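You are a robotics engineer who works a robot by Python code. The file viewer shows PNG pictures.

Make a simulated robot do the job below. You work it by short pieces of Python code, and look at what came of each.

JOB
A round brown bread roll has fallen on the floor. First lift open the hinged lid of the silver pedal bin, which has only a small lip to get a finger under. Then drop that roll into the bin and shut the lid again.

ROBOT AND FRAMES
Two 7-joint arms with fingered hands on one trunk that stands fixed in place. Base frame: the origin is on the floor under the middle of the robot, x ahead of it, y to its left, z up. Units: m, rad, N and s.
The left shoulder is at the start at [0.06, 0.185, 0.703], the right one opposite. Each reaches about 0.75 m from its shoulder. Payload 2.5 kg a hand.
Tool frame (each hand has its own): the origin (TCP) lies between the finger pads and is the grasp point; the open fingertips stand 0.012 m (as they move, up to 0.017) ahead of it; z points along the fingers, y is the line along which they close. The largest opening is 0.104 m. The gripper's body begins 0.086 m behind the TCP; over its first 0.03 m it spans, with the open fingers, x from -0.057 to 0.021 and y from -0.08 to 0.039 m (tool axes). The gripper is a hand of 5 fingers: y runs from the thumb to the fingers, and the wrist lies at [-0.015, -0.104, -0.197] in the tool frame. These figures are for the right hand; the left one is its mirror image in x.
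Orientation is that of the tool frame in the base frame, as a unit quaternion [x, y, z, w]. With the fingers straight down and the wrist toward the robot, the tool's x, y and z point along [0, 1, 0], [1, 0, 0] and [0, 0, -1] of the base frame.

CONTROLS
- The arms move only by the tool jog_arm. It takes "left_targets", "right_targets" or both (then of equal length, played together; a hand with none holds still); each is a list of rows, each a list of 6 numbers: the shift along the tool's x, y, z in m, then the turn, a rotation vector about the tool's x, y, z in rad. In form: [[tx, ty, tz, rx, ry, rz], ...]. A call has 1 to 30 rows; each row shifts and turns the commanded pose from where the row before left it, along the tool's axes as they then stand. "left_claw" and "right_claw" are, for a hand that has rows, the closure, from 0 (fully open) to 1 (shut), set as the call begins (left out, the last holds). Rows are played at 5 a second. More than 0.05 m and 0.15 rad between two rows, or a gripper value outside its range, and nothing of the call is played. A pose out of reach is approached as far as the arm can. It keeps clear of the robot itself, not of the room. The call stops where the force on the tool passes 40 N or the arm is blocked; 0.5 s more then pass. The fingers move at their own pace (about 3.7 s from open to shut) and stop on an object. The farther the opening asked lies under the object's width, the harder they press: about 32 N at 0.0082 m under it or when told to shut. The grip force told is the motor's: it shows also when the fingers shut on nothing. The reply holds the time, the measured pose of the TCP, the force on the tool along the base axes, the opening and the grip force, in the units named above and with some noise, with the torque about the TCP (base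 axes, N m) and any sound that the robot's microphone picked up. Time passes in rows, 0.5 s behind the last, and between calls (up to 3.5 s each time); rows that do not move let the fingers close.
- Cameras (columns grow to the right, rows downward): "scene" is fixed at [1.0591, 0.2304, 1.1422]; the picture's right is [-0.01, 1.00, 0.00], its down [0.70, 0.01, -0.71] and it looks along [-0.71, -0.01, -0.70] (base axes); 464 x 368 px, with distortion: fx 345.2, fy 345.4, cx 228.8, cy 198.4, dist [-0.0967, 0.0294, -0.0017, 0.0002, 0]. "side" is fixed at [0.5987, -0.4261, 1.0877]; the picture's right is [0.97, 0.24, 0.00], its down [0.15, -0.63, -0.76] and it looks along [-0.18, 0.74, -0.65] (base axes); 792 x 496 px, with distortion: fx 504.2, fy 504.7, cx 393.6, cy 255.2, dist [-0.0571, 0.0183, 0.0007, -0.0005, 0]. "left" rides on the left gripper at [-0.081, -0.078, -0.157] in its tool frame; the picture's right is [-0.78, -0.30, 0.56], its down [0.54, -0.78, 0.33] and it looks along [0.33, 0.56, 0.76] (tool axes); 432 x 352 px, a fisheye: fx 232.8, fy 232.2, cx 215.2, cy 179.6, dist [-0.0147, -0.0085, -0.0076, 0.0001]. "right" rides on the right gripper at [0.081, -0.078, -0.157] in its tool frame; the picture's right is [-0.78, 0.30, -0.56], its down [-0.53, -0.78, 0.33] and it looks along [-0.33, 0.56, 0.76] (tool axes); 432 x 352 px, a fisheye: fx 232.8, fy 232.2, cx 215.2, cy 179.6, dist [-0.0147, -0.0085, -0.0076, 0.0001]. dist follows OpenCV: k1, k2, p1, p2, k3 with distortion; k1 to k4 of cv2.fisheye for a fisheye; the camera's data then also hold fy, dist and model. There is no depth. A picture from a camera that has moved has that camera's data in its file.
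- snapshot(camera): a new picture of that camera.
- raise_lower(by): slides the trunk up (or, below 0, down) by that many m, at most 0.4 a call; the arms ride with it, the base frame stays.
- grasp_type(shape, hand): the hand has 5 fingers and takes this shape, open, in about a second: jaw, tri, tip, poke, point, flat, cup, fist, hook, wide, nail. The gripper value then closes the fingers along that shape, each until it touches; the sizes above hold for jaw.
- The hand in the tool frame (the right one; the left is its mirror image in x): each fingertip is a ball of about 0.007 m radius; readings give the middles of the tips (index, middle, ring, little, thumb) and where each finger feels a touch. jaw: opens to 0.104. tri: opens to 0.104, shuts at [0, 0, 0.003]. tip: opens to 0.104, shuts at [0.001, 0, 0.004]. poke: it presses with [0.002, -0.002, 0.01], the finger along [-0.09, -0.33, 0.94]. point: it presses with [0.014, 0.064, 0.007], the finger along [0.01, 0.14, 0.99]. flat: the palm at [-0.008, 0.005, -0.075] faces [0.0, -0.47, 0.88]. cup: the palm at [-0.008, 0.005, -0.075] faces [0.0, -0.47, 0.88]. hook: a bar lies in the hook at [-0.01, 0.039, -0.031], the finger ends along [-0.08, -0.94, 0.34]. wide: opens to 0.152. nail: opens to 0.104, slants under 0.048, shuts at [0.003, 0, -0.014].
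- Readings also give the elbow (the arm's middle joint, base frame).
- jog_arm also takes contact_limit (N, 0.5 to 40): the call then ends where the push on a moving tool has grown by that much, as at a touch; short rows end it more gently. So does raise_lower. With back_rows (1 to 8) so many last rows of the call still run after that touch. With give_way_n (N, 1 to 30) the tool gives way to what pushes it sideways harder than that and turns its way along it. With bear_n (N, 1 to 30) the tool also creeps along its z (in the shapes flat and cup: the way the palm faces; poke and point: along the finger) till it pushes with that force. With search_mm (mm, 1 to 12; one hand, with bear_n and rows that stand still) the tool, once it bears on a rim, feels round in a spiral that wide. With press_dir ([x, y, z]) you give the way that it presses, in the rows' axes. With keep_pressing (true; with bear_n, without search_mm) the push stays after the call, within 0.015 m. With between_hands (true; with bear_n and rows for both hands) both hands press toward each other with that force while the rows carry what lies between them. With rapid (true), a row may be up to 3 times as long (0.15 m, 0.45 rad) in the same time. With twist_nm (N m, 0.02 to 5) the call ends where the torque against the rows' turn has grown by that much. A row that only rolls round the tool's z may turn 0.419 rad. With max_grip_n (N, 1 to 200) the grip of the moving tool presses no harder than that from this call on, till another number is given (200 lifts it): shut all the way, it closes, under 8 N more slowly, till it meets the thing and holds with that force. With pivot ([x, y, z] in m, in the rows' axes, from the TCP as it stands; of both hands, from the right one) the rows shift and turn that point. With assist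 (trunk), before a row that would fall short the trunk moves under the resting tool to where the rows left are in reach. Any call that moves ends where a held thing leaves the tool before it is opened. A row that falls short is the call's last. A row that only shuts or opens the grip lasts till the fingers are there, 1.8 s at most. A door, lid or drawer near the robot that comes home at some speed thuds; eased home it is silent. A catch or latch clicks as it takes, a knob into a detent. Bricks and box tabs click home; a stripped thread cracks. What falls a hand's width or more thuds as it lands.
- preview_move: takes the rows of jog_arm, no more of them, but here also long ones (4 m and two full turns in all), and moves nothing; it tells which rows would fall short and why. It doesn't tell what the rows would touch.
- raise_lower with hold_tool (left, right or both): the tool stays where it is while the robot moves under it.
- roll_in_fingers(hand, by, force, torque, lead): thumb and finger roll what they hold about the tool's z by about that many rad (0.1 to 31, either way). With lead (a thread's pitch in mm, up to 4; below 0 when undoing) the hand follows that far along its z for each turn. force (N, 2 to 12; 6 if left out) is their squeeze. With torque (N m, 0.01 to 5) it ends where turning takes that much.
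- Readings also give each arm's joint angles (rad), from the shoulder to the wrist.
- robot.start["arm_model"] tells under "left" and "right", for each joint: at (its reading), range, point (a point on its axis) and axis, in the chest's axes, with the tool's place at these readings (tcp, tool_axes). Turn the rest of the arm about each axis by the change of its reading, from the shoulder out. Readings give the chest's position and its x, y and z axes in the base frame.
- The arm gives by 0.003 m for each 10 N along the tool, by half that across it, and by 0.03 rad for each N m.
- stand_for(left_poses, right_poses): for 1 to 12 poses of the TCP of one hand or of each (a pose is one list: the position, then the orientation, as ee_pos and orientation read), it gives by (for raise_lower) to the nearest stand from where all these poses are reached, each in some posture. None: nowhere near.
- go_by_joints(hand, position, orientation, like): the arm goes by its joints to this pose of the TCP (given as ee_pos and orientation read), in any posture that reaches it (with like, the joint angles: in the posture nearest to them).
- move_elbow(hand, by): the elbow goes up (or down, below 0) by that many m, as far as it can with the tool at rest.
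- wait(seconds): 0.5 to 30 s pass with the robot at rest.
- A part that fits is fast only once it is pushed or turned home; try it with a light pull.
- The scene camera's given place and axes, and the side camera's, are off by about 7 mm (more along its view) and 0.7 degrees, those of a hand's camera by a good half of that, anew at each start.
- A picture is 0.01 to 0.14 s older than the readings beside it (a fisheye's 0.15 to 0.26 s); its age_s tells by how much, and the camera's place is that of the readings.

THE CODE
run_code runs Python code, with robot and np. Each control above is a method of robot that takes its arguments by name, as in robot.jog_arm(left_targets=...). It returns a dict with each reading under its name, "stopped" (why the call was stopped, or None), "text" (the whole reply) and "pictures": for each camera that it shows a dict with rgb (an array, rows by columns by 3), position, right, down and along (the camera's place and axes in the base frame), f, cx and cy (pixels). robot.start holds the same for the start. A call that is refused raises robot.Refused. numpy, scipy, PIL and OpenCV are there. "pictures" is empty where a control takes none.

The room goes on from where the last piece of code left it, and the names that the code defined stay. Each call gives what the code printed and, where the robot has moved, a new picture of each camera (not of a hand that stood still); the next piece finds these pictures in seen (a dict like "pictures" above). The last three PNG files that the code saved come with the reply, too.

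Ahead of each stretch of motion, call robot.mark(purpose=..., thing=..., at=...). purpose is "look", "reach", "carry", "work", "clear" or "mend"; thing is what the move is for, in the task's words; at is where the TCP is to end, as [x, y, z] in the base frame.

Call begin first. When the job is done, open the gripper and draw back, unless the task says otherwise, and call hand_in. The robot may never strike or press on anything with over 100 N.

Request:
begin()

```text
The code runs in /workdir/runs/start0.
clock: 0.0
left_ee_pos: [0.3843, 0.3294, 0.7429]
left_orientation: [0.706, 0.708, -0.001, -0.001]
left_force: [0.6, 0.3, -0.4]
left_moment: [0.01, 0.03, 0.0]
left_width: 0.1037
left_grip_force: 0.2
left_shape: jaw
left_fingertips: [[-0.0055, 0.0578, 0.0029], [0.0105, 0.059, 0.004], [0.0282, 0.0598, 0.0005], [0.0431, 0.0569, -0.0194], [0.0002, -0.0592, 0.0025]]
left_joint angles: [1.646, 1.189, -0.618, 1.792, 1.447, -2.014, 0.476]
left_elbow: [0.1701, 0.4302, 0.7264]
right_ee_pos: [0.528, 0.0174, 0.7915]
right_orientation: [0.707, 0.707, -0.001, 0.0]
right_force: [1.0, 0.2, 0.1]
right_moment: [0.0, -0.01, -0.04]
right_width: 0.1038
right_grip_force: 0.1
right_shape: jaw
right_fingertips: [[0.0062, 0.0577, 0.0029], [-0.0113, 0.0588, 0.0038], [-0.0275, 0.0601, -0.0001], [-0.0426, 0.0575, -0.019], [-0.0004, -0.0592, 0.0018]]
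right_joint angles: [2.147, 0.012, -1.342, 0.836, -1.777, 1.688, -2.339]
right_elbow: [0.2836, -0.171, 0.8522]
trunk travel left (down, up): [-0.258, 0.592]
chest position: [0.0026, 0.0011, 0.7027]
chest axes: [[1.0, 0.0004, -0.0036], [-0.0004, 1.0, -0.0019], [0.0036, 0.0019, 1.0]]
at 0 s; pictures: scene, right, left, side
```

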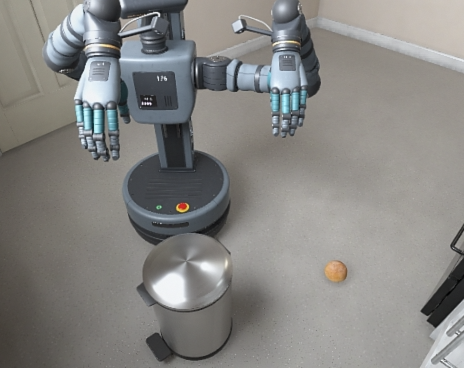

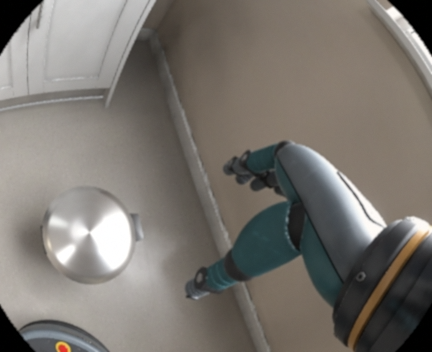

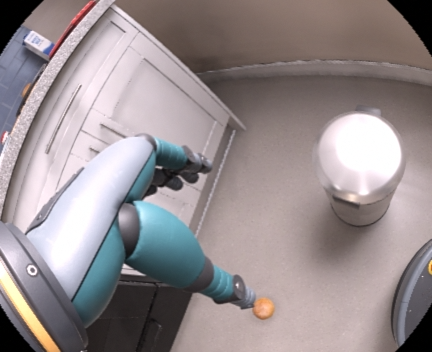

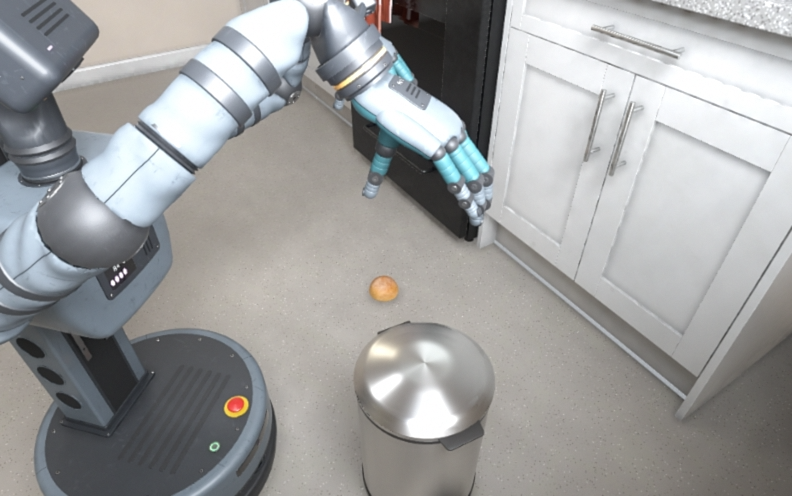

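```python
import cv2, os
from PIL import Image
S=robot.start
print(S.keys())
for k,p in S['pictures'].items():
    print(k,{a:(b if a!='rgb' else b.shape) for a,b in p.items()})
print(S['arm_model'])
def crop(p,box,sc,name):
    x0,y0,x1,y1=box
    im=cv2.resize(p['rgb'][y0:y1,x0:x1],None,fx=sc,fy=sc,interpolation=cv2.INTER_CUBIC)
    Image.fromarray(im).save(name)
crop(S['pictures']['scene'],(120,220,260,368),7,'a.png')
crop(S['pictures']['side'],(340,306,520,496),5,'b.png')
crop(S['pictures']['right'],(30,175,160,295),7,'c.png')
```

```text
dict_keys(['stopped', 'text', 'clock', 'left_ee_pos', 'left_orientation', 'left_force', 'left_moment', 'left_width', 'left_grip_force', 'left_shape', 'left_fingertips', 'left_joint angles', 'left_elbow', 'right_ee_pos', 'right_orientation', 'right_force', 'right_moment', 'right_width', 'right_grip_force', 'right_shape', 'right_fingertips', 'right_joint angles', 'right_elbow', 'trunk travel left (down, up)', 'chest position', 'chest axes', 'pictures', 'arm_model'])
scene {'position': array([1.0591, 0.2304, 1.1422]), 'right': array([-0.0107,  0.9999,  0.    ]), 'down': array([ 0.6998,  0.0075, -0.7143]), 'along': array([-0.7142, -0.0076, -0.6999]), 'f': 345.2, 'cx': 228.8, 'cy': 198.4, 'fy': 345.4, 'dist': array([-0.0967,  0.0294, -0.0017,  0.0002,  0.    ]), 'model': 'radial', 'age_s': 0.094, 'rgb': (368, 464, 3)}
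right {'position': array([0.4515, 0.0997, 0.9482]), 'right': array([ 0.2982, -0.7749,  0.5573]), 'down': array([-0.7762, -0.5366, -0.3308]), 'along': array([ 0.5554, -0.3339, -0.7616]), 'f': 232.8, 'cx': 215.2, 'cy': 179.6, 'fy': 232.2, 'dist': array([-0.0147, -0.0085, -0.0076,  0.0001]), 'model': 'fisheye', 'age_s': 0.222, 'rgb': (352, 432, 3)}
left {'position': array([0.3073, 0.2481, 0.9005]), 'right': array([-0.2964, -0.7772, -0.5551]), 'down': array([-0.7779,  0.5337, -0.3318]), 'along': array([ 0.5541,  0.3334, -0.7627]), 'f': 232.8, 'cx': 215.2, 'cy': 179.6, 'fy': 232.2, 'dist': array([-0.0147, -0.0085, -0.0076,  0.0001]), 'model': 'fisheye', 'age_s': 0.197, 'rgb': (352, 432, 3)}
side {'position': array([ 0.5987, -0.4261,  1.0877]), 'right': array([0.9716, 0.2366, 0.    ]), 'down': array([ 0.1541, -0.6327, -0.7589]), 'along': array([-0.1796,  0.7374, -0.6512]), 'f': 504.2, 'cx': 393.6, 'cy': 255.2, 'fy': 504.7, 'dist': array([-0.0571,  0.0183,  0.0007, -0.0005,  0.    ]), 'model': 'radial', 'age_s': 0.097, 'rgb': (496, 792, 3)}
{'left': {'at': [1.64637, 1.18787, -0.6175, 1.79245, 1.44653, -2.01463, 0.47647], 'range': [[-1.15192, 2.96706], [-0.40143, 2.56563], [-2.56563, 2.56563], [0.03491, 2.51327], [-2.86234, 2.86234], [-2.00713, 2.00713], [-3.00197, 3.00197]], 'point': [[0.0575, 0.1234, 0.0004], [0.0575, 0.1836, 0.0005], [0.0876, 0.2588, 0.0031], [0.1674, 0.4297, 0.0261], [0.2076, 0.4129, 0.0979], [0.2731, 0.3407, 0.2413], [0.3064, 0.3408, 0.1976]], 'axis': [[0.0, -1.0, -0.0019], [-0.0791, -0.0019, 0.9969], [-0.3724, -0.9275, -0.0313], [0.7997, -0.3036, -0.518], [-0.3776, 0.4165, -0.827], [-0.3641, -0.888, -0.2809], [-0.6067, -0.0027, 0.7949]], 'slides': [False, False, False, False, False, False, False], 'tcp': [0.3787, 0.3263, 0.0447], 'tool_axes': [[-0.0006, 1.0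, 0.003], [1.0, 0.0005, 0.0061], [0.0061, 0.003, -1.0]]}, 'right': {'at': [2.14693, 0.01134, -1.34286, 0.83549, -1.77657, 1.68826, -2.33822], 'range': [[-1.15192, 2.96706], [-0.40143, 2.56563], [-2.56563, 2.56563], [0.03491, 2.51327], [-2.86234, 2.86234], [-2.00713, 2.00713], [-3.00197, 3.00197]], 'point': [[0.0575, -0.1262, -0.0001], [0.0575, -0.1864, -0.0002], [0.1252, -0.1874, 0.0442], [0.2811, -0.1702, 0.1516], [0.3339, -0.1252, 0.199], [0.4165, -0.0015, 0.2881], [0.4498, -0.0013, 0.2443]], 'axis': [[0.0, -1.0, -0.0019], [0.5478, 0.0016, -0.8366], [0.8366, -0.0124, 0.5477], [-0.5358, -0.2275, 0.8131], [0.4763, 0.7137, 0.5135], [-0.573, 0.6949, -0.4344], [0.6065, 0.0031, -0.7951]], 'slides': [False, False, False, False, False, False, False], 'tcp': [0.522, 0.0142, 0.0915], 'tool_axes': [[-0.0012, 1.0, 0.0029], [1.0, 0.0012, 0.0059], [0.0059, 0.003, -1.0]]}}
at 0 s; pictures: a.png, b.png, c.png
```

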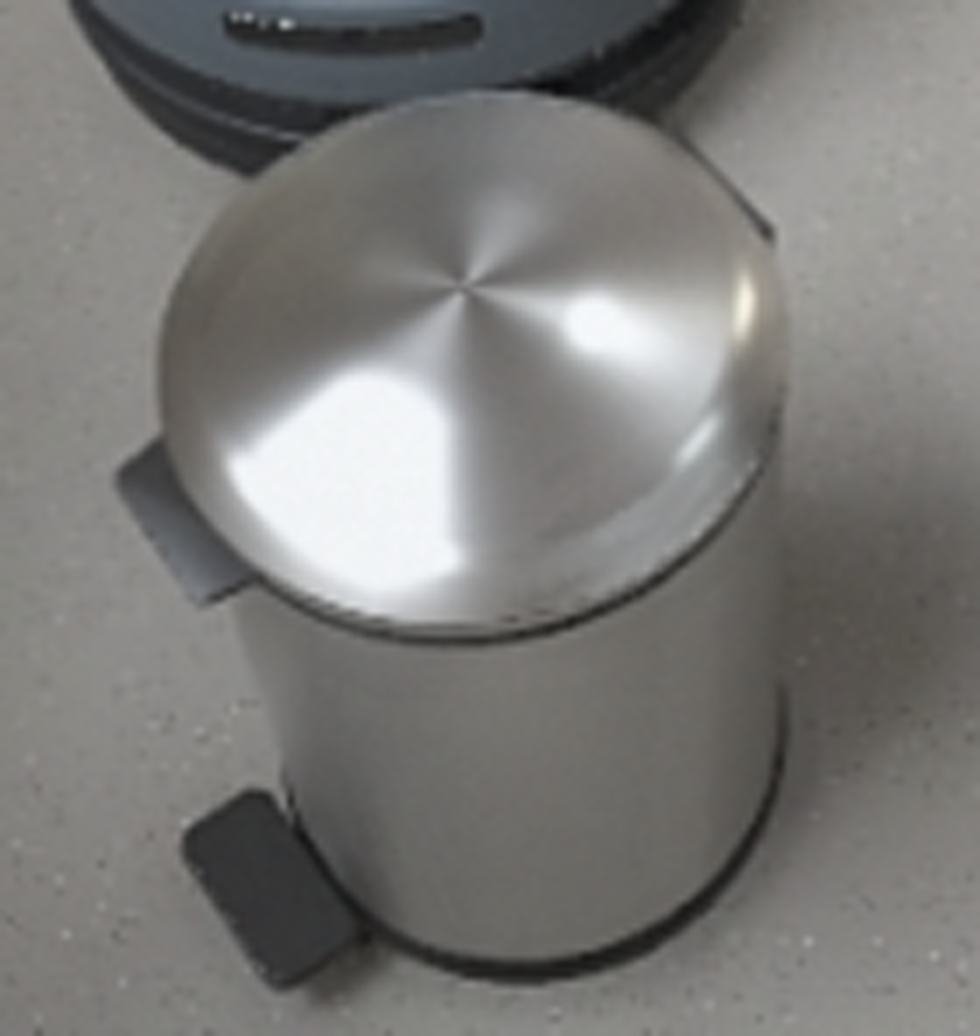

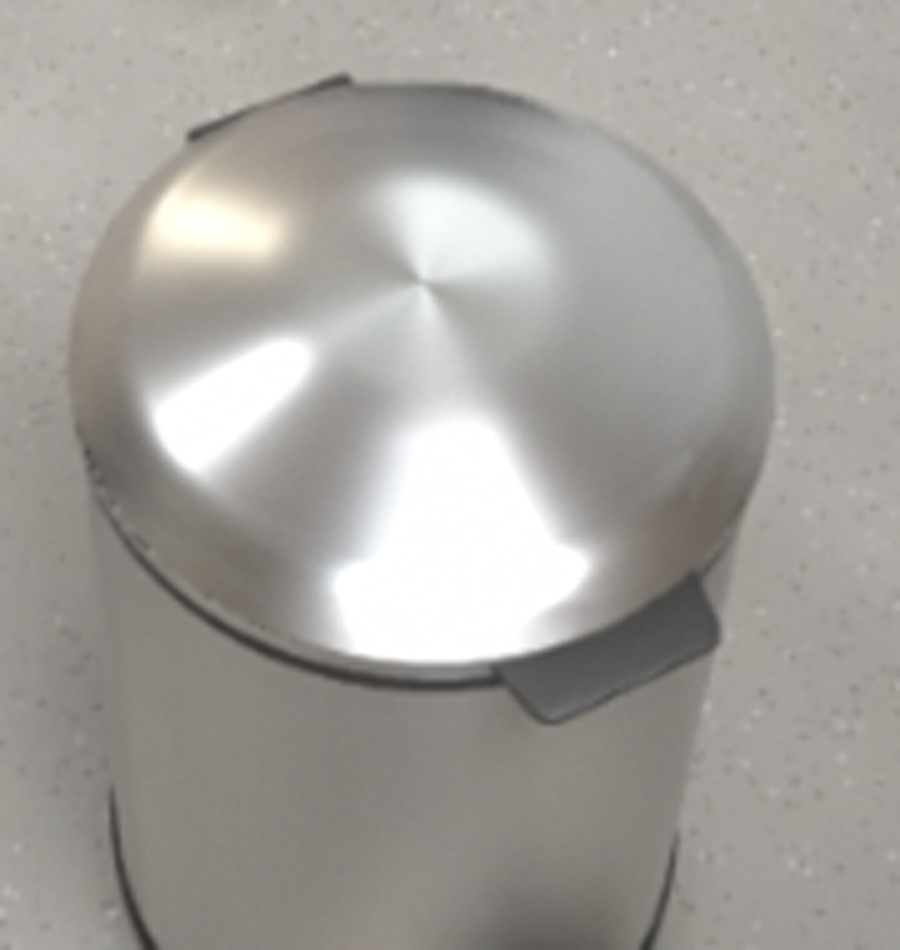

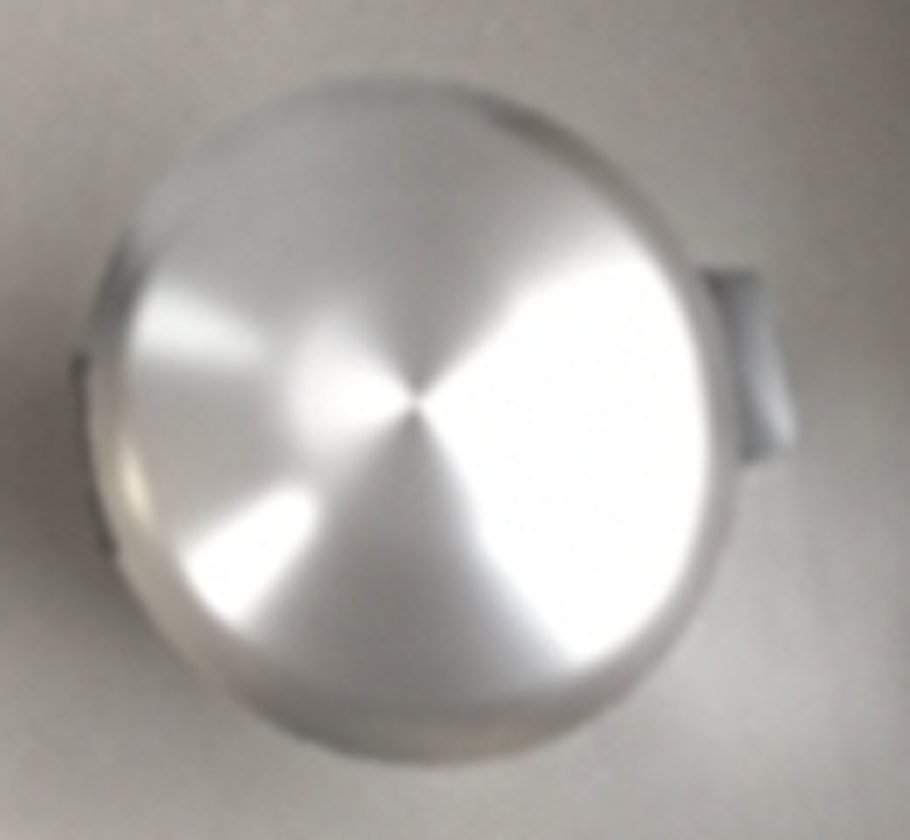

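```python
from scipy.spatial.transform import Rotation as Rot
from scipy.optimize import least_squares
def K(p): return np.array([[p['f'],0,p['cx']],[0,p['fy'],p['cy']],[0,0,1.]])
def Rc(p): return np.array([p['right'],p['down'],p['along']])
def ray(p,u,v):
    pt=np.array([[[u,v]]],float)
    if p['model']=='fisheye': n=cv2.fisheye.undistortPoints(pt,K(p),np.array(p['dist']))[0,0]
    else: n=cv2.undistortPoints(pt,K(p),np.array(p['dist']))[0,0]
    d=Rc(p).T@np.array([n[0],n[1],1]); return np.array(p['position']),d/np.linalg.norm(d)
def proj(p,X):
    X=np.atleast_2d(np.array(X,float)); c=(X-p['position'])@Rc(p).T
    if p['model']=='fisheye': return cv2.fisheye.projectPoints(c[None],np.zeros(3),np.zeros(3),K(p),np.array(p['dist']))[0][0]
    return cv2.projectPoints(c,np.zeros(3),np.zeros(3),K(p),np.array(p['dist']))[0][:,0]
def tri(obs):
    A=np.zeros((3,3));b=np.zeros(3);rs=[]
    for p,(u,v) in obs:
        o,d=ray(p,u,v);M=np.eye(3)-np.outer(d,d);A+=M;b+=M@o;rs.append((o,M))
    X=np.linalg.solve(A,b)
    return X.round(4),[round(float(np.linalg.norm(M@(X-o))),4) for o,M in rs]
def onz(p,u,v,z):
    o,d=ray(p,u,v);return o+d*(z-o[2])/d[2]
P=S['pictures']
def uc(box,sc,x,y): return (box[0]+(x+.5)/sc-.5, box[1]+(y+.5)/sc-.5)
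a=lambda x,y:(P['scene'],uc((120,220),7,x,y))
b=lambda x,y:(P['side'],uc((340,306),5,x,y))
c=lambda x,y:(P['right'],uc((30,175),7,x,y))
print('apex',tri([a(463,287),b(424,284),c(417,402)]))
print('lipA(near)',tri([a(110,478),b(545,730),c(795,453)]))
print('lipB(far)',tri([a(200,608),b(724,648),c(757,268)]))
print('lip root A',tri([a(163,438),b(494,668),c(742,462)]))
print('lip root B',tri([a(258,580),b(698,573),c(697,272)]))
print('hinge near',tri([a(672,128),b(188,134),c(105,553)]))
print('hinge far',tri([a(774,234),b(348,74),c(72,355)]))
print('roll',tri([(P['scene'],(335.5,270.5)),(P['side'],(384,288)),(P['left'],(263.5,308))]))
crop(P['scene'],(315,250,355,290),16,'a.png')
crop(P['side'],(360,264,408,312),14,'b.png')
crop(P['left'],(300,95,420,235),7,'c.png')
```

```text
apex (array([0.5272, 0.1063, 0.3887]), [0.0045, 0.0038, 0.0055])
lipA(near) (array([ 0.5904, -0.0253,  0.3519]), [0.0059, 0.0016, 0.0055])
lipB(far) (array([0.6439, 0.0178, 0.352 ]), [0.0061, 0.0046, 0.0066])
lip root A (array([ 0.574 , -0.0084,  0.3539]), [0.0065, 0.0043, 0.007])
lip root B (array([0.6317, 0.0385, 0.3542]), [0.0047, 0.0027, 0.0052])
hinge near (array([0.4224, 0.1808, 0.354 ]), [0.0045, 0.0035, 0.0054])
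hinge far (array([0.4754, 0.2244, 0.3538]), [0.0037, 0.0039, 0.0052])
roll (array([0.3036, 0.6401, 0.009 ]), [0.0021, 0.0053, 0.0035])
at 0 s; pictures: a.png, b.png, c.png
```

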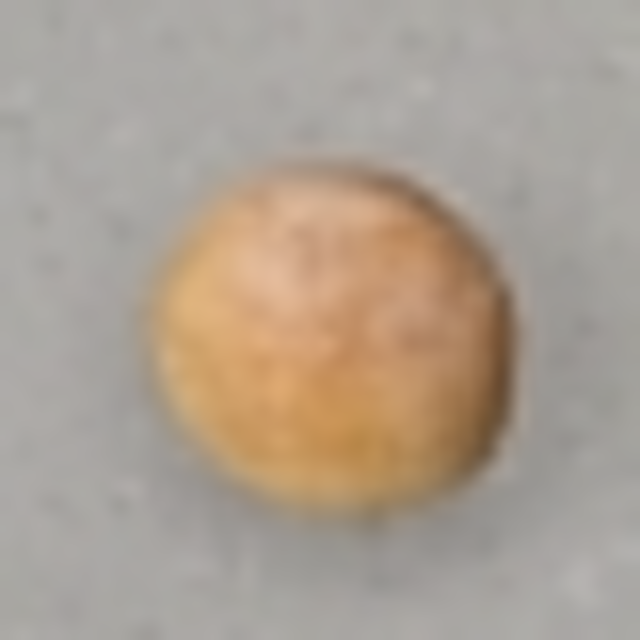

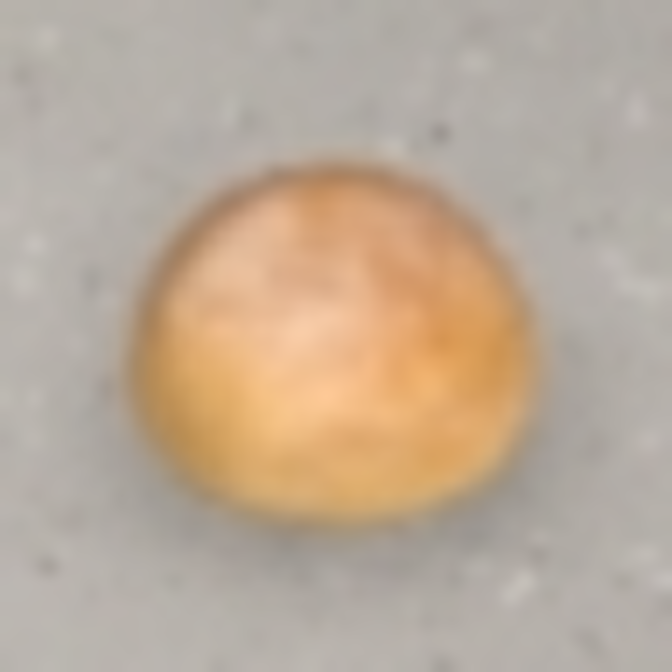

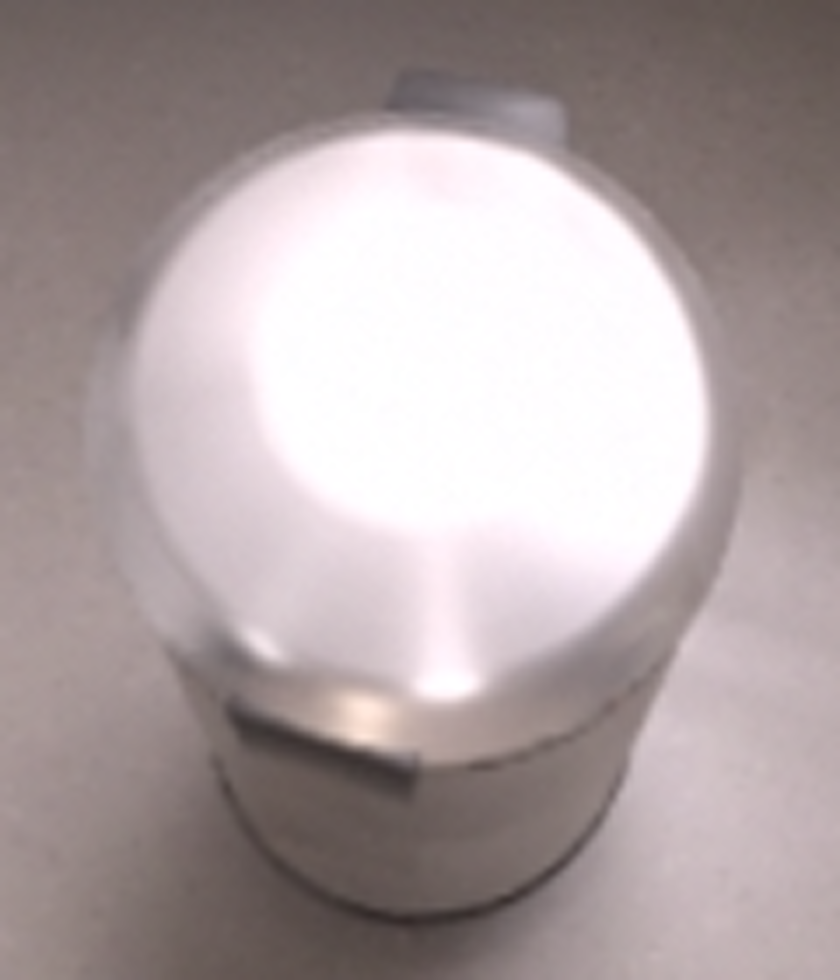

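```python
def Rq(q): return Rot.from_quat(q).as_matrix()
def tips(r,h): return np.array(r[h+'_ee_pos'])+np.array(r[h+'_fingertips'])@Rq(r[h+'_orientation']).T
def over(p,box,sc,pts,name,lines=()):
    x0,y0,x1,y1=box
    im=cv2.resize(p['rgb'][y0:y1,x0:x1],None,fx=sc,fy=sc,interpolation=cv2.INTER_CUBIC).copy()
    f=lambda X:((proj(p,X)-[x0,y0]+.5)*sc-.5)
    if len(pts):
        for q in f(pts): cv2.circle(im,(int(round(q[0])),int(round(q[1]))),3,(255,0,0),-1)
    for L in lines: cv2.polylines(im,[f(L).round().astype(np.int32)],False,(0,255,0),1)
    Image.fromarray(im).save(name)
def avg(cam,n=6):
    ps=[robot.snapshot(camera=cam)['pictures'][cam] for i in range(n)]
    p=dict(ps[-1]);p['rgb']=np.mean([q['rgb'] for q in ps],0).round().astype(np.uint8)
    for k in ('position','right','down','along'): p[k]=np.mean([q[k] for q in ps],0)
    return p
T=np.vstack([tips(S,'left'),tips(S,'right')])
over(P['scene'],(60,90,150,175),10,T,'a.png')
over(P['scene'],(250,75,330,150),10,T,'b.png')
over(P['side'],(350,130,510,240),6,T,'c.png')
AM=S['arm_model']
def fk(h,q):
    m=AM[h];R=np.eye(3);t=np.zeros(3);pts=[]
    for i in range(7):
        p=np.array(m['point'][i]);ax=np.array(m['axis'][i]);ax=ax/np.linalg.norm(ax)
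        pts.append(R@p+t)
        Ri=Rot.from_rotvec(ax*(q[i]-m['at'][i])).as_matrix()
        t=R@(p-Ri@p)+t;R=R@Ri
    return R@np.array(m['tcp'])+t,R@np.array(m['tool_axes']).T,np.array(pts)
print(fk('right',S['right_joint angles']))
```

```text
(array([0.52202774, 0.01409667, 0.09177494]), array([[-0.00204743,  0.99999434,  0.00658373],
       [ 0.99999778,  0.00204361,  0.00328396],
       [ 0.00317757,  0.00658684, -0.99999484]]), array([[ 5.75000000e-02, -1.26200000e-01, -1.00000000e-04],
       [ 5.74999990e-02, -1.86400000e-01, -2.00000000e-04],
       [ 1.25196371e-01, -1.87453443e-01,  4.42042961e-02],
       [ 2.81089181e-01, -1.70382226e-01,  1.51635275e-01],
       [ 3.33864882e-01, -1.25402933e-01,  1.99081968e-01],
       [ 4.16406134e-01, -1.74741260e-03,  2.88298075e-01],
       [ 4.49736022e-01, -1.50697823e-03,  2.44521018e-01]]))
at 0 s; pictures: a.png, b.png, c.png
```

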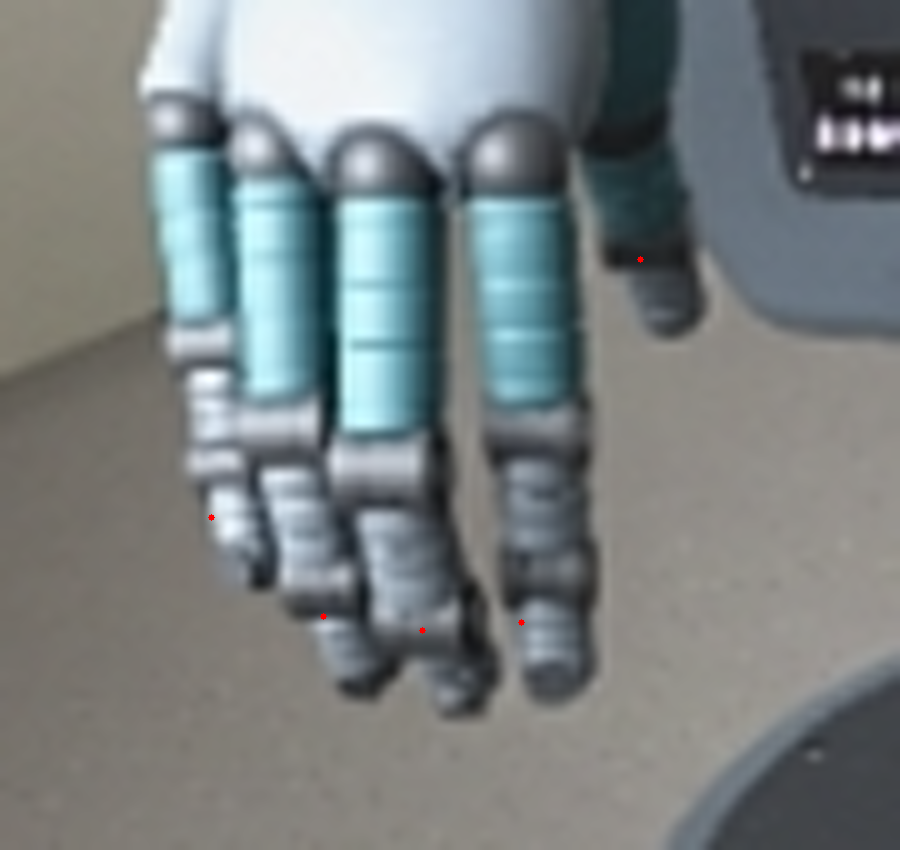

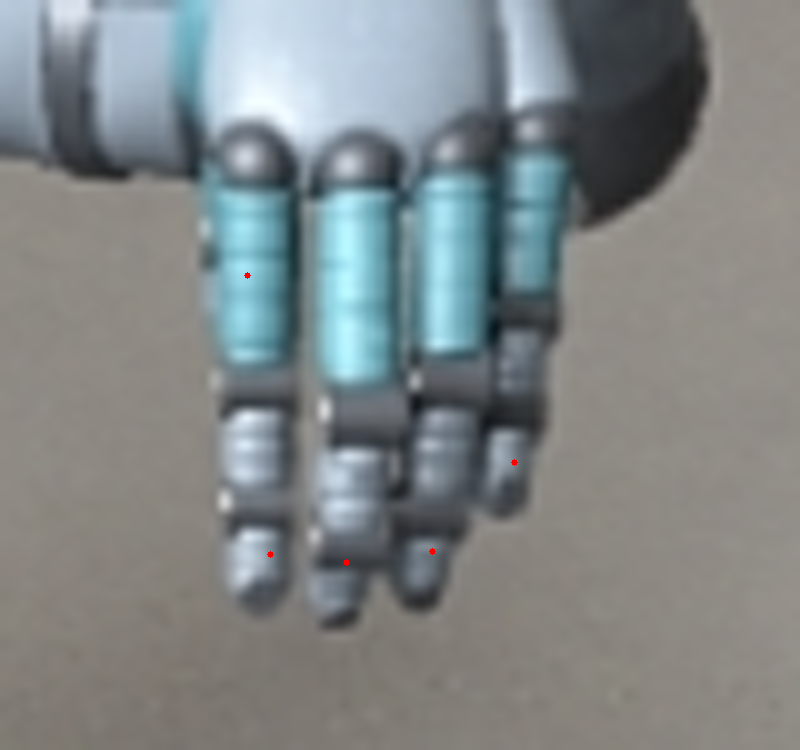

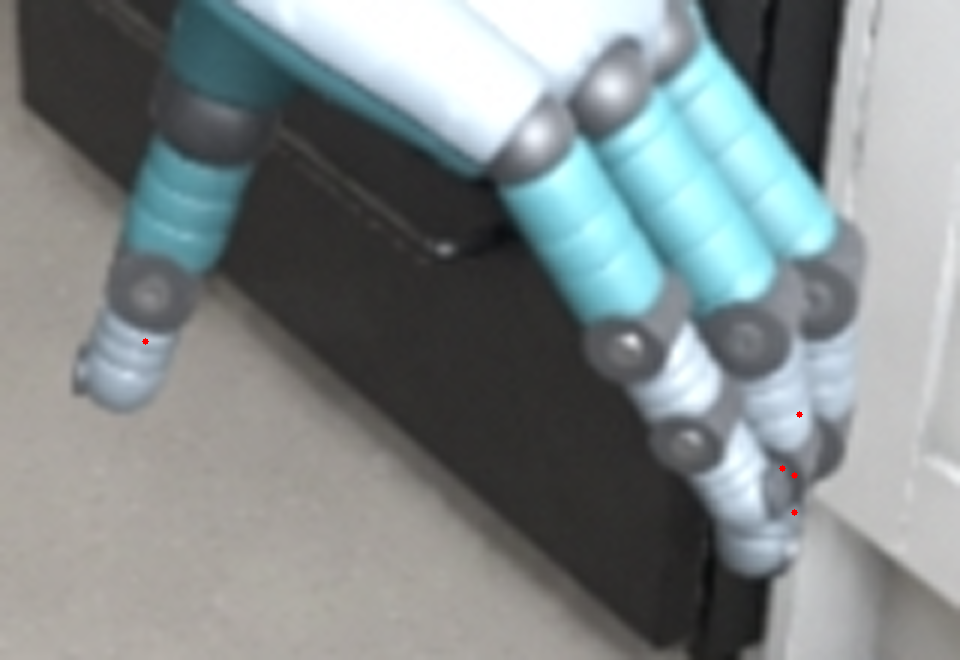

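```python
TL,TR=tips(S,'left'),tips(S,'right')
known=[]
for X,px in zip(TR,[(555,668),(460,684),(358,664),(245,558),(668,304)]): known.append(('scene',X,uc((60,90),10,*px)))
for X,px in zip(TL[:4],[(257,582),(337,598),(417,582),(503,494)]): known.append(('scene',X,uc((250,75),10,*px)))
known+= [('side',TR[4],uc((350,130),6,122,374)),('side',TR[3],uc((350,130),6,752,542))]
obs={'apex':[('scene',uc((120,220),7,463,287)),('side',uc((340,306),5,424,284)),('right',uc((30,175),7,417,402))],
'lipA':[('scene',a(110,478)[1]),('side',b(545,730)[1]),('right',c(795,453)[1]),('left',uc((300,95),7,568,97))],
'lipB':[('scene',a(200,608)[1]),('side',b(724,648)[1]),('right',c(757,268)[1]),('left',uc((300,95),7,398,68))],
'rootA':[('scene',a(163,438)[1]),('side',b(494,668)[1]),('right',c(742,462)[1])],
'rootB':[('scene',a(258,580)[1]),('side',b(698,573)[1]),('right',c(697,272)[1])],
'hA':[('side',b(188,134)[1]),('right',c(105,553)[1]),('left',uc((300,95),7,418,765))],
'hB':[('scene',a(774,234)[1]),('side',b(348,74)[1]),('right',c(72,355)[1]),('left',uc((300,95),7,228,705))],
'roll':[('scene',uc((315,250),16,335,338)),('side',uc((360,264),14,335,345)),('left',(263.5,308))],
'estop':[('scene',(182,206.5)),('side',(235.5,404.5))]}
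cams=['scene','side','right','left']
def adj(p,x):
    q=dict(p);R=Rot.from_rotvec(x[3:]).as_matrix();q['position']=p['position']+x[:3]
    for k in('right','down','along'):q[k]=R@p[k]
    return q
names=list(obs)
def BA(verbose=True):
    X0=np.array([tri([(P[k],px) for k,px in obs[n]])[0] for n in names])
    def res(x):
        C={k:adj(P[k],x[6*i:6*i+6]) for i,k in enumerate(cams)};X=x[24:].reshape(-1,3);r=[]
        for i,k in enumerate(cams):
            s=1 if i<2 else .6
            r+=list(x[6*i:6*i+3]/(.006*s))+list(x[6*i+3:6*i+6]/(.009*s))
        for k,Xk,px in known: r+=list((proj(C[k],Xk)[0]-px)/1.0)
        for n,Xn in zip(names,X):
            for k,px in obs[n]: r+=list((proj(C[k],Xn)[0]-px)/(.3 if n=='apex' else .7))
        r.append((X[names.index('roll')][2]-.022)/.005)
        return np.array(r)
    s=least_squares(res,np.r_[np.zeros(24),X0.ravel()],x_scale=.01)
    C={k:adj(P[k],s.x[6*i:6*i+6]) for i,k in enumerate(cams)}
    G=dict(zip(names,s.x[24:].reshape(-1,3)))
    if verbose:
        print(s.cost,s.x[:24].reshape(4,6).round(4))
        for n in names: print(n,G[n].round(4))
    return C,G,s.x[:24].reshape(4,6)
C,G,dx=BA()
```

```text
24.836163829467882 [[ 0.0059 -0.0015  0.0116 -0.0046  0.0015 -0.0044]
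 [ 0.0037  0.0058  0.0085 -0.0012 -0.0021  0.0028]
 [-0.0018  0.0026  0.0021  0.0025  0.0009  0.0043]
 [ 0.0043  0.0031 -0.0032  0.0014 -0.0053  0.    ]]
apex [0.5279 0.1075 0.3986]
lipA [ 0.5921 -0.0238  0.3627]
lipB [0.6448 0.0194 0.3608]
rootA [ 0.5747 -0.0067  0.3634]
rootB [0.6327 0.0404 0.3643]
hA [0.4237 0.1804 0.3647]
hB [0.4763 0.2247 0.3642]
roll [0.3108 0.6362 0.022 ]
estop [0.169  0.0431 0.2326]
at 0 s; pictures: none, as the robot has not moved
```

```python
lipm=(G['lipA']+G['lipB'])/2; hm=(G['hA']+G['hB'])/2
U=lipm-hm;U[2]=0;U/=np.linalg.norm(U);W=np.array([0,0,1.]);H=np.cross(W,U)
C0=np.array([0.528,0.1072,0])
B=lambda u,h,z:C0+u*U+h*H+z*W
toB=lambda X:(np.array(X)-C0)@np.array([U,H,W]).T
print(U,H);[print(n,toB(G[n]).round(4)) for n in names]
def circ(r,z): return np.array([B(r*np.cos(t),r*np.sin(t),z) for t in np.linspace(0,2*np.pi,80)])
over(C['side'],(340,306,520,496),5,[],'a.png',[circ(.118,.366),circ(.118,.357),circ(.115,.01)])
over(C['scene'],(120,220,260,368),7,[],'b.png',[circ(.118,.366),circ(.118,.357),circ(.118,.0)])
def ori(phi,rho,pitch=0):
    phi,rho,pitch=np.radians([phi,rho,pitch])
    z=np.cos(pitch)*(np.cos(phi)*H-np.sin(phi)*U)-np.sin(pitch)*W
    y=np.cross(z,W);y/=np.linalg.norm(y);x=np.cross(y,z)
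    return np.c_[x,y,z]@Rot.from_rotvec([0,0,rho]).as_matrix()
def rows_from(p,R,poses):
    out=[]
    for p2,R2 in poses:
        out.append(list(R.T@(p2-p))+list(Rot.from_matrix(R.T@R2).as_rotvec()));p,R=p2,R2
    return [[float(v) for v in r] for r in out]
def ik(h,q,p,R,chest):
    m=AM[h];lo,hi=np.array(m['range']).T
    q0=np.clip(q,lo+1e-3,hi-1e-3)
    def f(x):
        a_,b_,_=fk(h,x)
        return np.r_[(a_+chest+[.003,.002,-.003]-p)*100,Rot.from_matrix(b_@R.T).as_rotvec()*30,(x-q0)*.5]
    s=least_squares(f,q0,bounds=(lo,hi));return s.x,np.linalg.norm(s.fun[:6])
def interp(p,R,p2,R2,n):
    rv=Rot.from_matrix(R.T@R2).as_rotvec()
    return [(p+(p2-p)*t,R@Rot.from_rotvec(rv*t).as_matrix()) for t in np.arange(1,n+1)/n]
pR,RR=np.array(S['right_ee_pos']),Rq(S['right_orientation'])
pL,RL=np.array(S['left_ee_pos']),Rq(S['left_orientation'])
FT=np.array([.014,.063,0.])
chest=np.array(S['chest position'])
for phi,rho,pit in [(60,0,0),(50,30,0),(50,45,10),(45,60,0),(40,90,0),(40,-30,15),(30,-60,25),(30,-90,30),(55,0,15)]:
    R=ori(phi,rho,pit);p=B(.13,-.015,.34)-R@FT
    p2=B(-.16,-.015,.60)-R@FT
    wr=p+R@[-.015,-.104,-.197]
    print((phi,rho,pit),'wrist',wr.round(3),'d',np.linalg.norm(wr-[.06,-.185,.703]).round(3),'turn',np.linalg.norm(Rot.from_matrix(RR.T@R).as_rotvec()).round(2))
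    print('   ',robot.preview_move(right_targets=rows_from(pR,RR,[(p,R),(p2,R)]))['text'])
```

```text
[ 0.63525278 -0.77230428  0.        ] [ 0.77230428  0.63525278 -0.        ]
apex [-3.000e-04  1.000e-04  3.986e-01]
lipA [ 0.1419 -0.0337  0.3627]
lipB [0.142  0.0344 0.3608]
rootA [ 0.1177 -0.0363  0.3634]
rootB [0.1181 0.0384 0.3643]
hA [-0.1228 -0.034   0.3647]
hB [-0.1236  0.0347  0.3642]
roll [-0.5466  0.1683  0.022 ]
estop [-0.1786 -0.318   0.2326]
(60, 0, 0) wrist [ 0.467 -0.224  0.311] d 0.566 turn 1.58
    right hand would fall short: row 1, 2 (row 1: joint 7 at its end (1 is at the shoulder); short by 0.103 m and 0.349 rad; another posture of the arm reaches the last pose; with assist the robot looks for a place from which the rows are in reach)
right fingertips at the last pose, as now bent (base frame): [[0.408, 0.222, 0.591], [0.409, 0.224, 0.574], [0.409, 0.22, 0.557], [0.411, 0.201, 0.542], [0.293, 0.202, 0.585]]
(50, 30, 0) wrist [ 0.438 -0.198  0.398] d 0.486 turn 1.64
    every row is in reach
right fingertips at the last pose, as now bent (base frame): [[0.405, 0.223, 0.595], [0.398, 0.225, 0.58], [0.389, 0.221, 0.565], [0.38, 0.202, 0.553], [0.301, 0.223, 0.648]]
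(50, 45, 10) wrist [ 0.459 -0.178  0.47 ] d 0.462 turn 1.57
    every row is in reach
right fingertips at the last pose, as now bent (base frame): [[0.404, 0.223, 0.597], [0.393, 0.222, 0.584], [0.381, 0.216, 0.573], [0.369, 0.196, 0.567], [0.317, 0.236, 0.674]]
(45, 60, 0) wrist [ 0.472 -0.188  0.47 ] d 0.473 turn 1.87
    every row is in reach
right fingertips at the last pose, as now bent (base frame): [[0.404, 0.224, 0.6], [0.39, 0.227, 0.59], [0.375, 0.224, 0.582], [0.359, 0.207, 0.576], [0.341, 0.229, 0.698]]
(40, 90, 0) wrist [ 0.534 -0.191  0.507] d 0.513 turn 2.2
    every row is in reach
right fingertips at the last pose, as now bent (base frame): [[0.406, 0.225, 0.604], [0.389, 0.229, 0.603], [0.372, 0.228, 0.603], [0.354, 0.212, 0.605], [0.4, 0.225, 0.721]]
(40, -30, 15) wrist [ 0.431 -0.194  0.286] d 0.558 turn 1.35
    right hand would fall short: row 1 (row 1: the arm is stretched; short by 0.025 m and 0.07 rad; another posture of the arm reaches the last pose; with assist the robot looks for a place from which the rows are in reach)
right fingertips at the last pose, as now bent (base frame): [[0.413, 0.221, 0.589], [0.422, 0.217, 0.575], [0.429, 0.207, 0.562], [0.431, 0.185, 0.554], [0.313, 0.222, 0.528]]
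(30, -60, 25) wrist [ 0.458 -0.212  0.279] d 0.582 turn 1.31
    right hand would fall short: row 1, 2 (row 1: the arm is stretched; short by 0.044 m and 0.105 rad; another posture of the arm reaches the last pose; with assist the robot looks for a place from which the rows are in reach)
right fingertips at the last pose, as now bent (base frame): [[0.417, 0.218, 0.59], [0.431, 0.211, 0.583], [0.442, 0.199, 0.577], [0.446, 0.175, 0.577], [0.352, 0.195, 0.496]]
(30, -90, 30) wrist [ 0.537 -0.251  0.294] d 0.632 turn 1.56
    right hand would fall short: row 1, 2 (row 1: the arm is stretched; short by 0.082 m and 0.244 rad; another posture of the arm reaches the last pose; with assist the robot looks for a place from which the rows are in reach)
right fingertips at the last pose, as now bent (base frame): [[0.421, 0.218, 0.593], [0.437, 0.213, 0.594], [0.452, 0.204, 0.596], [0.46, 0.182, 0.604], [0.406, 0.16, 0.493]]
(55, 0, 15) wrist [ 0.448 -0.213  0.363] d 0.517 turn 1.31
    every row is in reach
right fingertips at the last pose, as now bent (base frame): [[0.408, 0.221, 0.591], [0.41, 0.217, 0.574], [0.41, 0.209, 0.559], [0.41, 0.187, 0.549], [0.292, 0.209, 0.585]]
at 0 s; pictures: scene, side, a.png, b.png
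```

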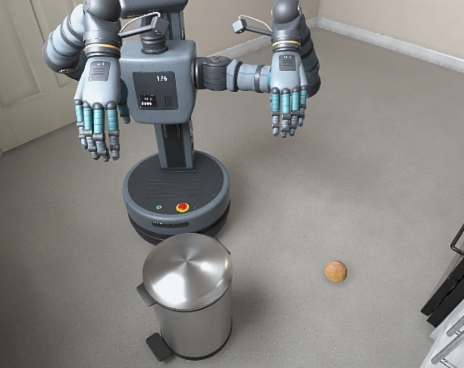

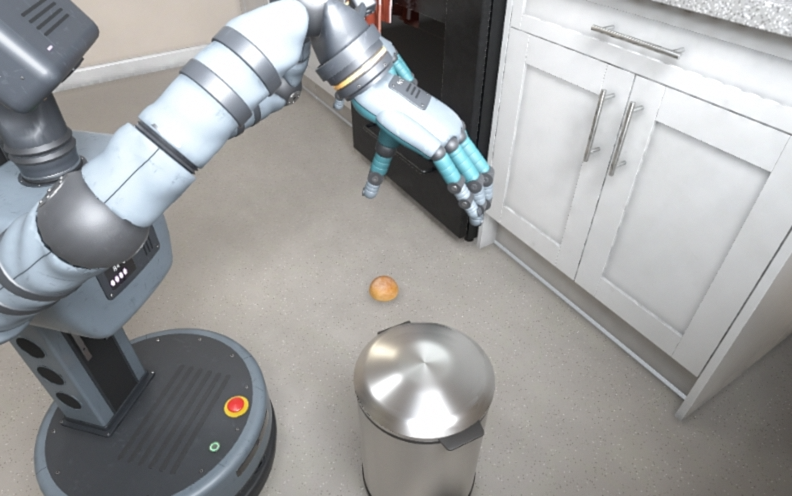

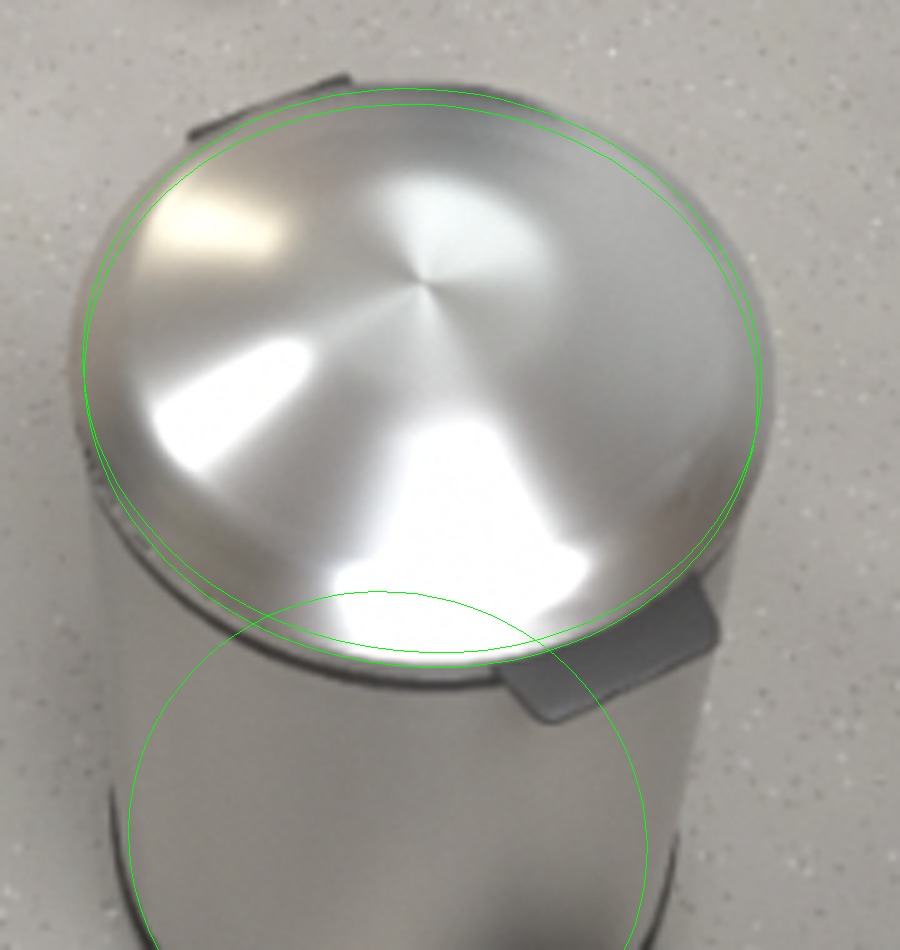

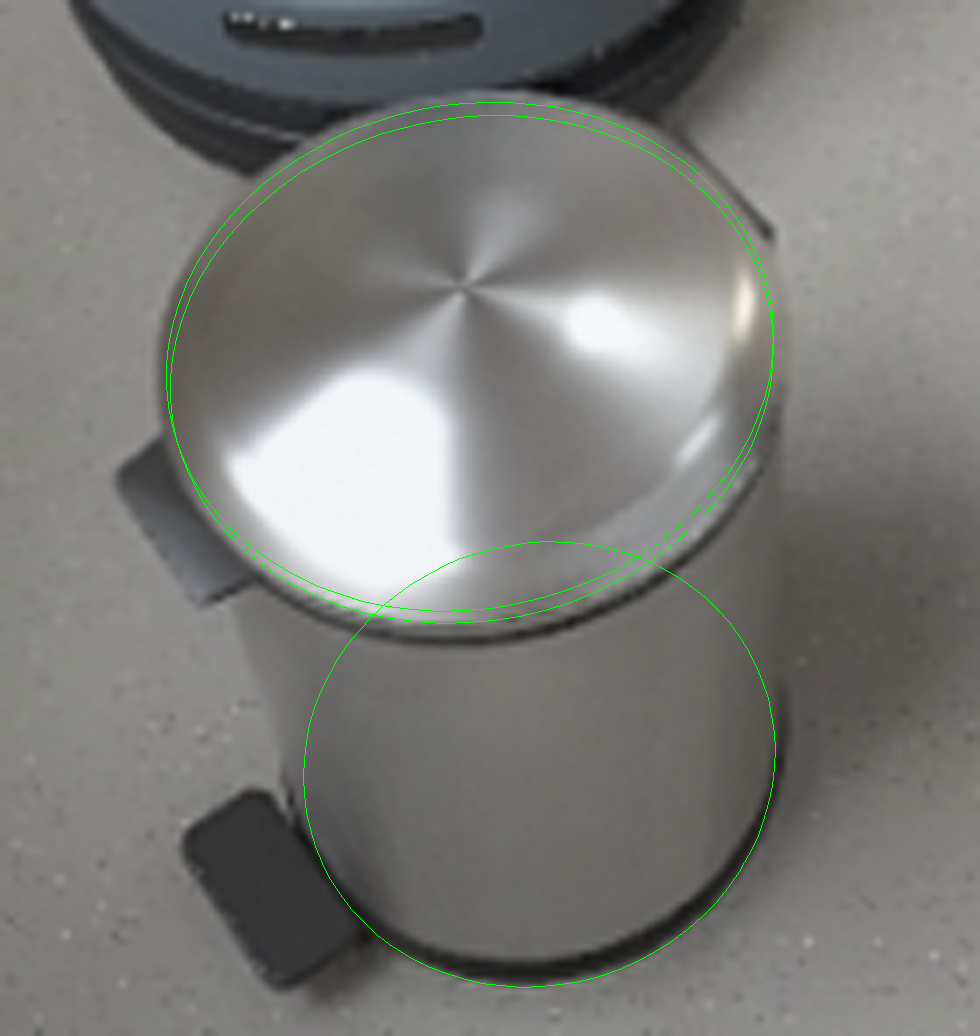

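```python
R0=ori(55,30,5)
robot.mark(purpose='reach',thing='lip of the bin lid',at=[float(v) for v in B(.133,-.012,.342)-R0@FT])
r=robot.grasp_type(shape='point',hand='right');print(r['text'])
ps={k:avg(k,3) for k in('scene','side','right')}
fix=lambda k,p: adj(p,dx[cams.index(k)]) if k in('scene','side') else p
ps={k:fix(k,p) for k,p in ps.items()}
T=tips(r,'right')
over(ps['scene'],(60,70,150,175),8,T,'a.png')
over(ps['side'],(350,80,510,240),6,T,'b.png')
over(ps['right'],(170,120,370,320),4,T,'c.png')
```

```text
clock: 1.6
left_ee_pos: [0.3842, 0.3291, 0.7432]
left_orientation: [0.707, 0.707, -0.001, -0.001]
left_force: [0.1, 0.3, -0.9]
left_moment: [-0.01, -0.01, 0.01]
left_width: 0.1037
left_grip_force: 0.0
left_shape: jaw
left_fingertips: [[-0.0055, 0.0578, 0.0029], [0.0105, 0.059, 0.004], [0.0282, 0.0598, 0.0005], [0.0431, 0.0569, -0.0194], [0.0002, -0.0592, 0.0025]]
left_joint angles: [1.648, 1.187, -0.618, 1.791, 1.447, -2.018, 0.476]
left_elbow: [0.1701, 0.4302, 0.7264]
right_ee_pos: [0.5281, 0.0171, 0.7912]
right_orientation: [0.707, 0.707, -0.001, 0.0]
right_force: [-0.4, 0.6, -0.1]
right_moment: [0.02, 0.02, -0.01]
right_width: 0.0
right_grip_force: 0.1
right_shape: point
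right_fingertips: [[0.0135, 0.0615, 0.0016], [-0.0096, -0.008, -0.0517], [-0.025, -0.0101, -0.0599], [-0.0376, -0.0109, -0.0618], [0.0186, 0.0332, -0.0278]]
right_joint angles: [2.147, 0.01, -1.344, 0.833, -1.777, 1.689, -2.34]
right_elbow: [0.2838, -0.166, 0.8564]
trunk travel left (down, up): [-0.258, 0.592]
chest position: [0.0026, 0.0011, 0.7027]
chest axes: [[1.0, 0.0, -0.0036], [0.0, 1.0, -0.0019], [0.0036, 0.0019, 1.0]]
at 2 s; pictures: scene, right, side, a.png, b.png, c.png
```

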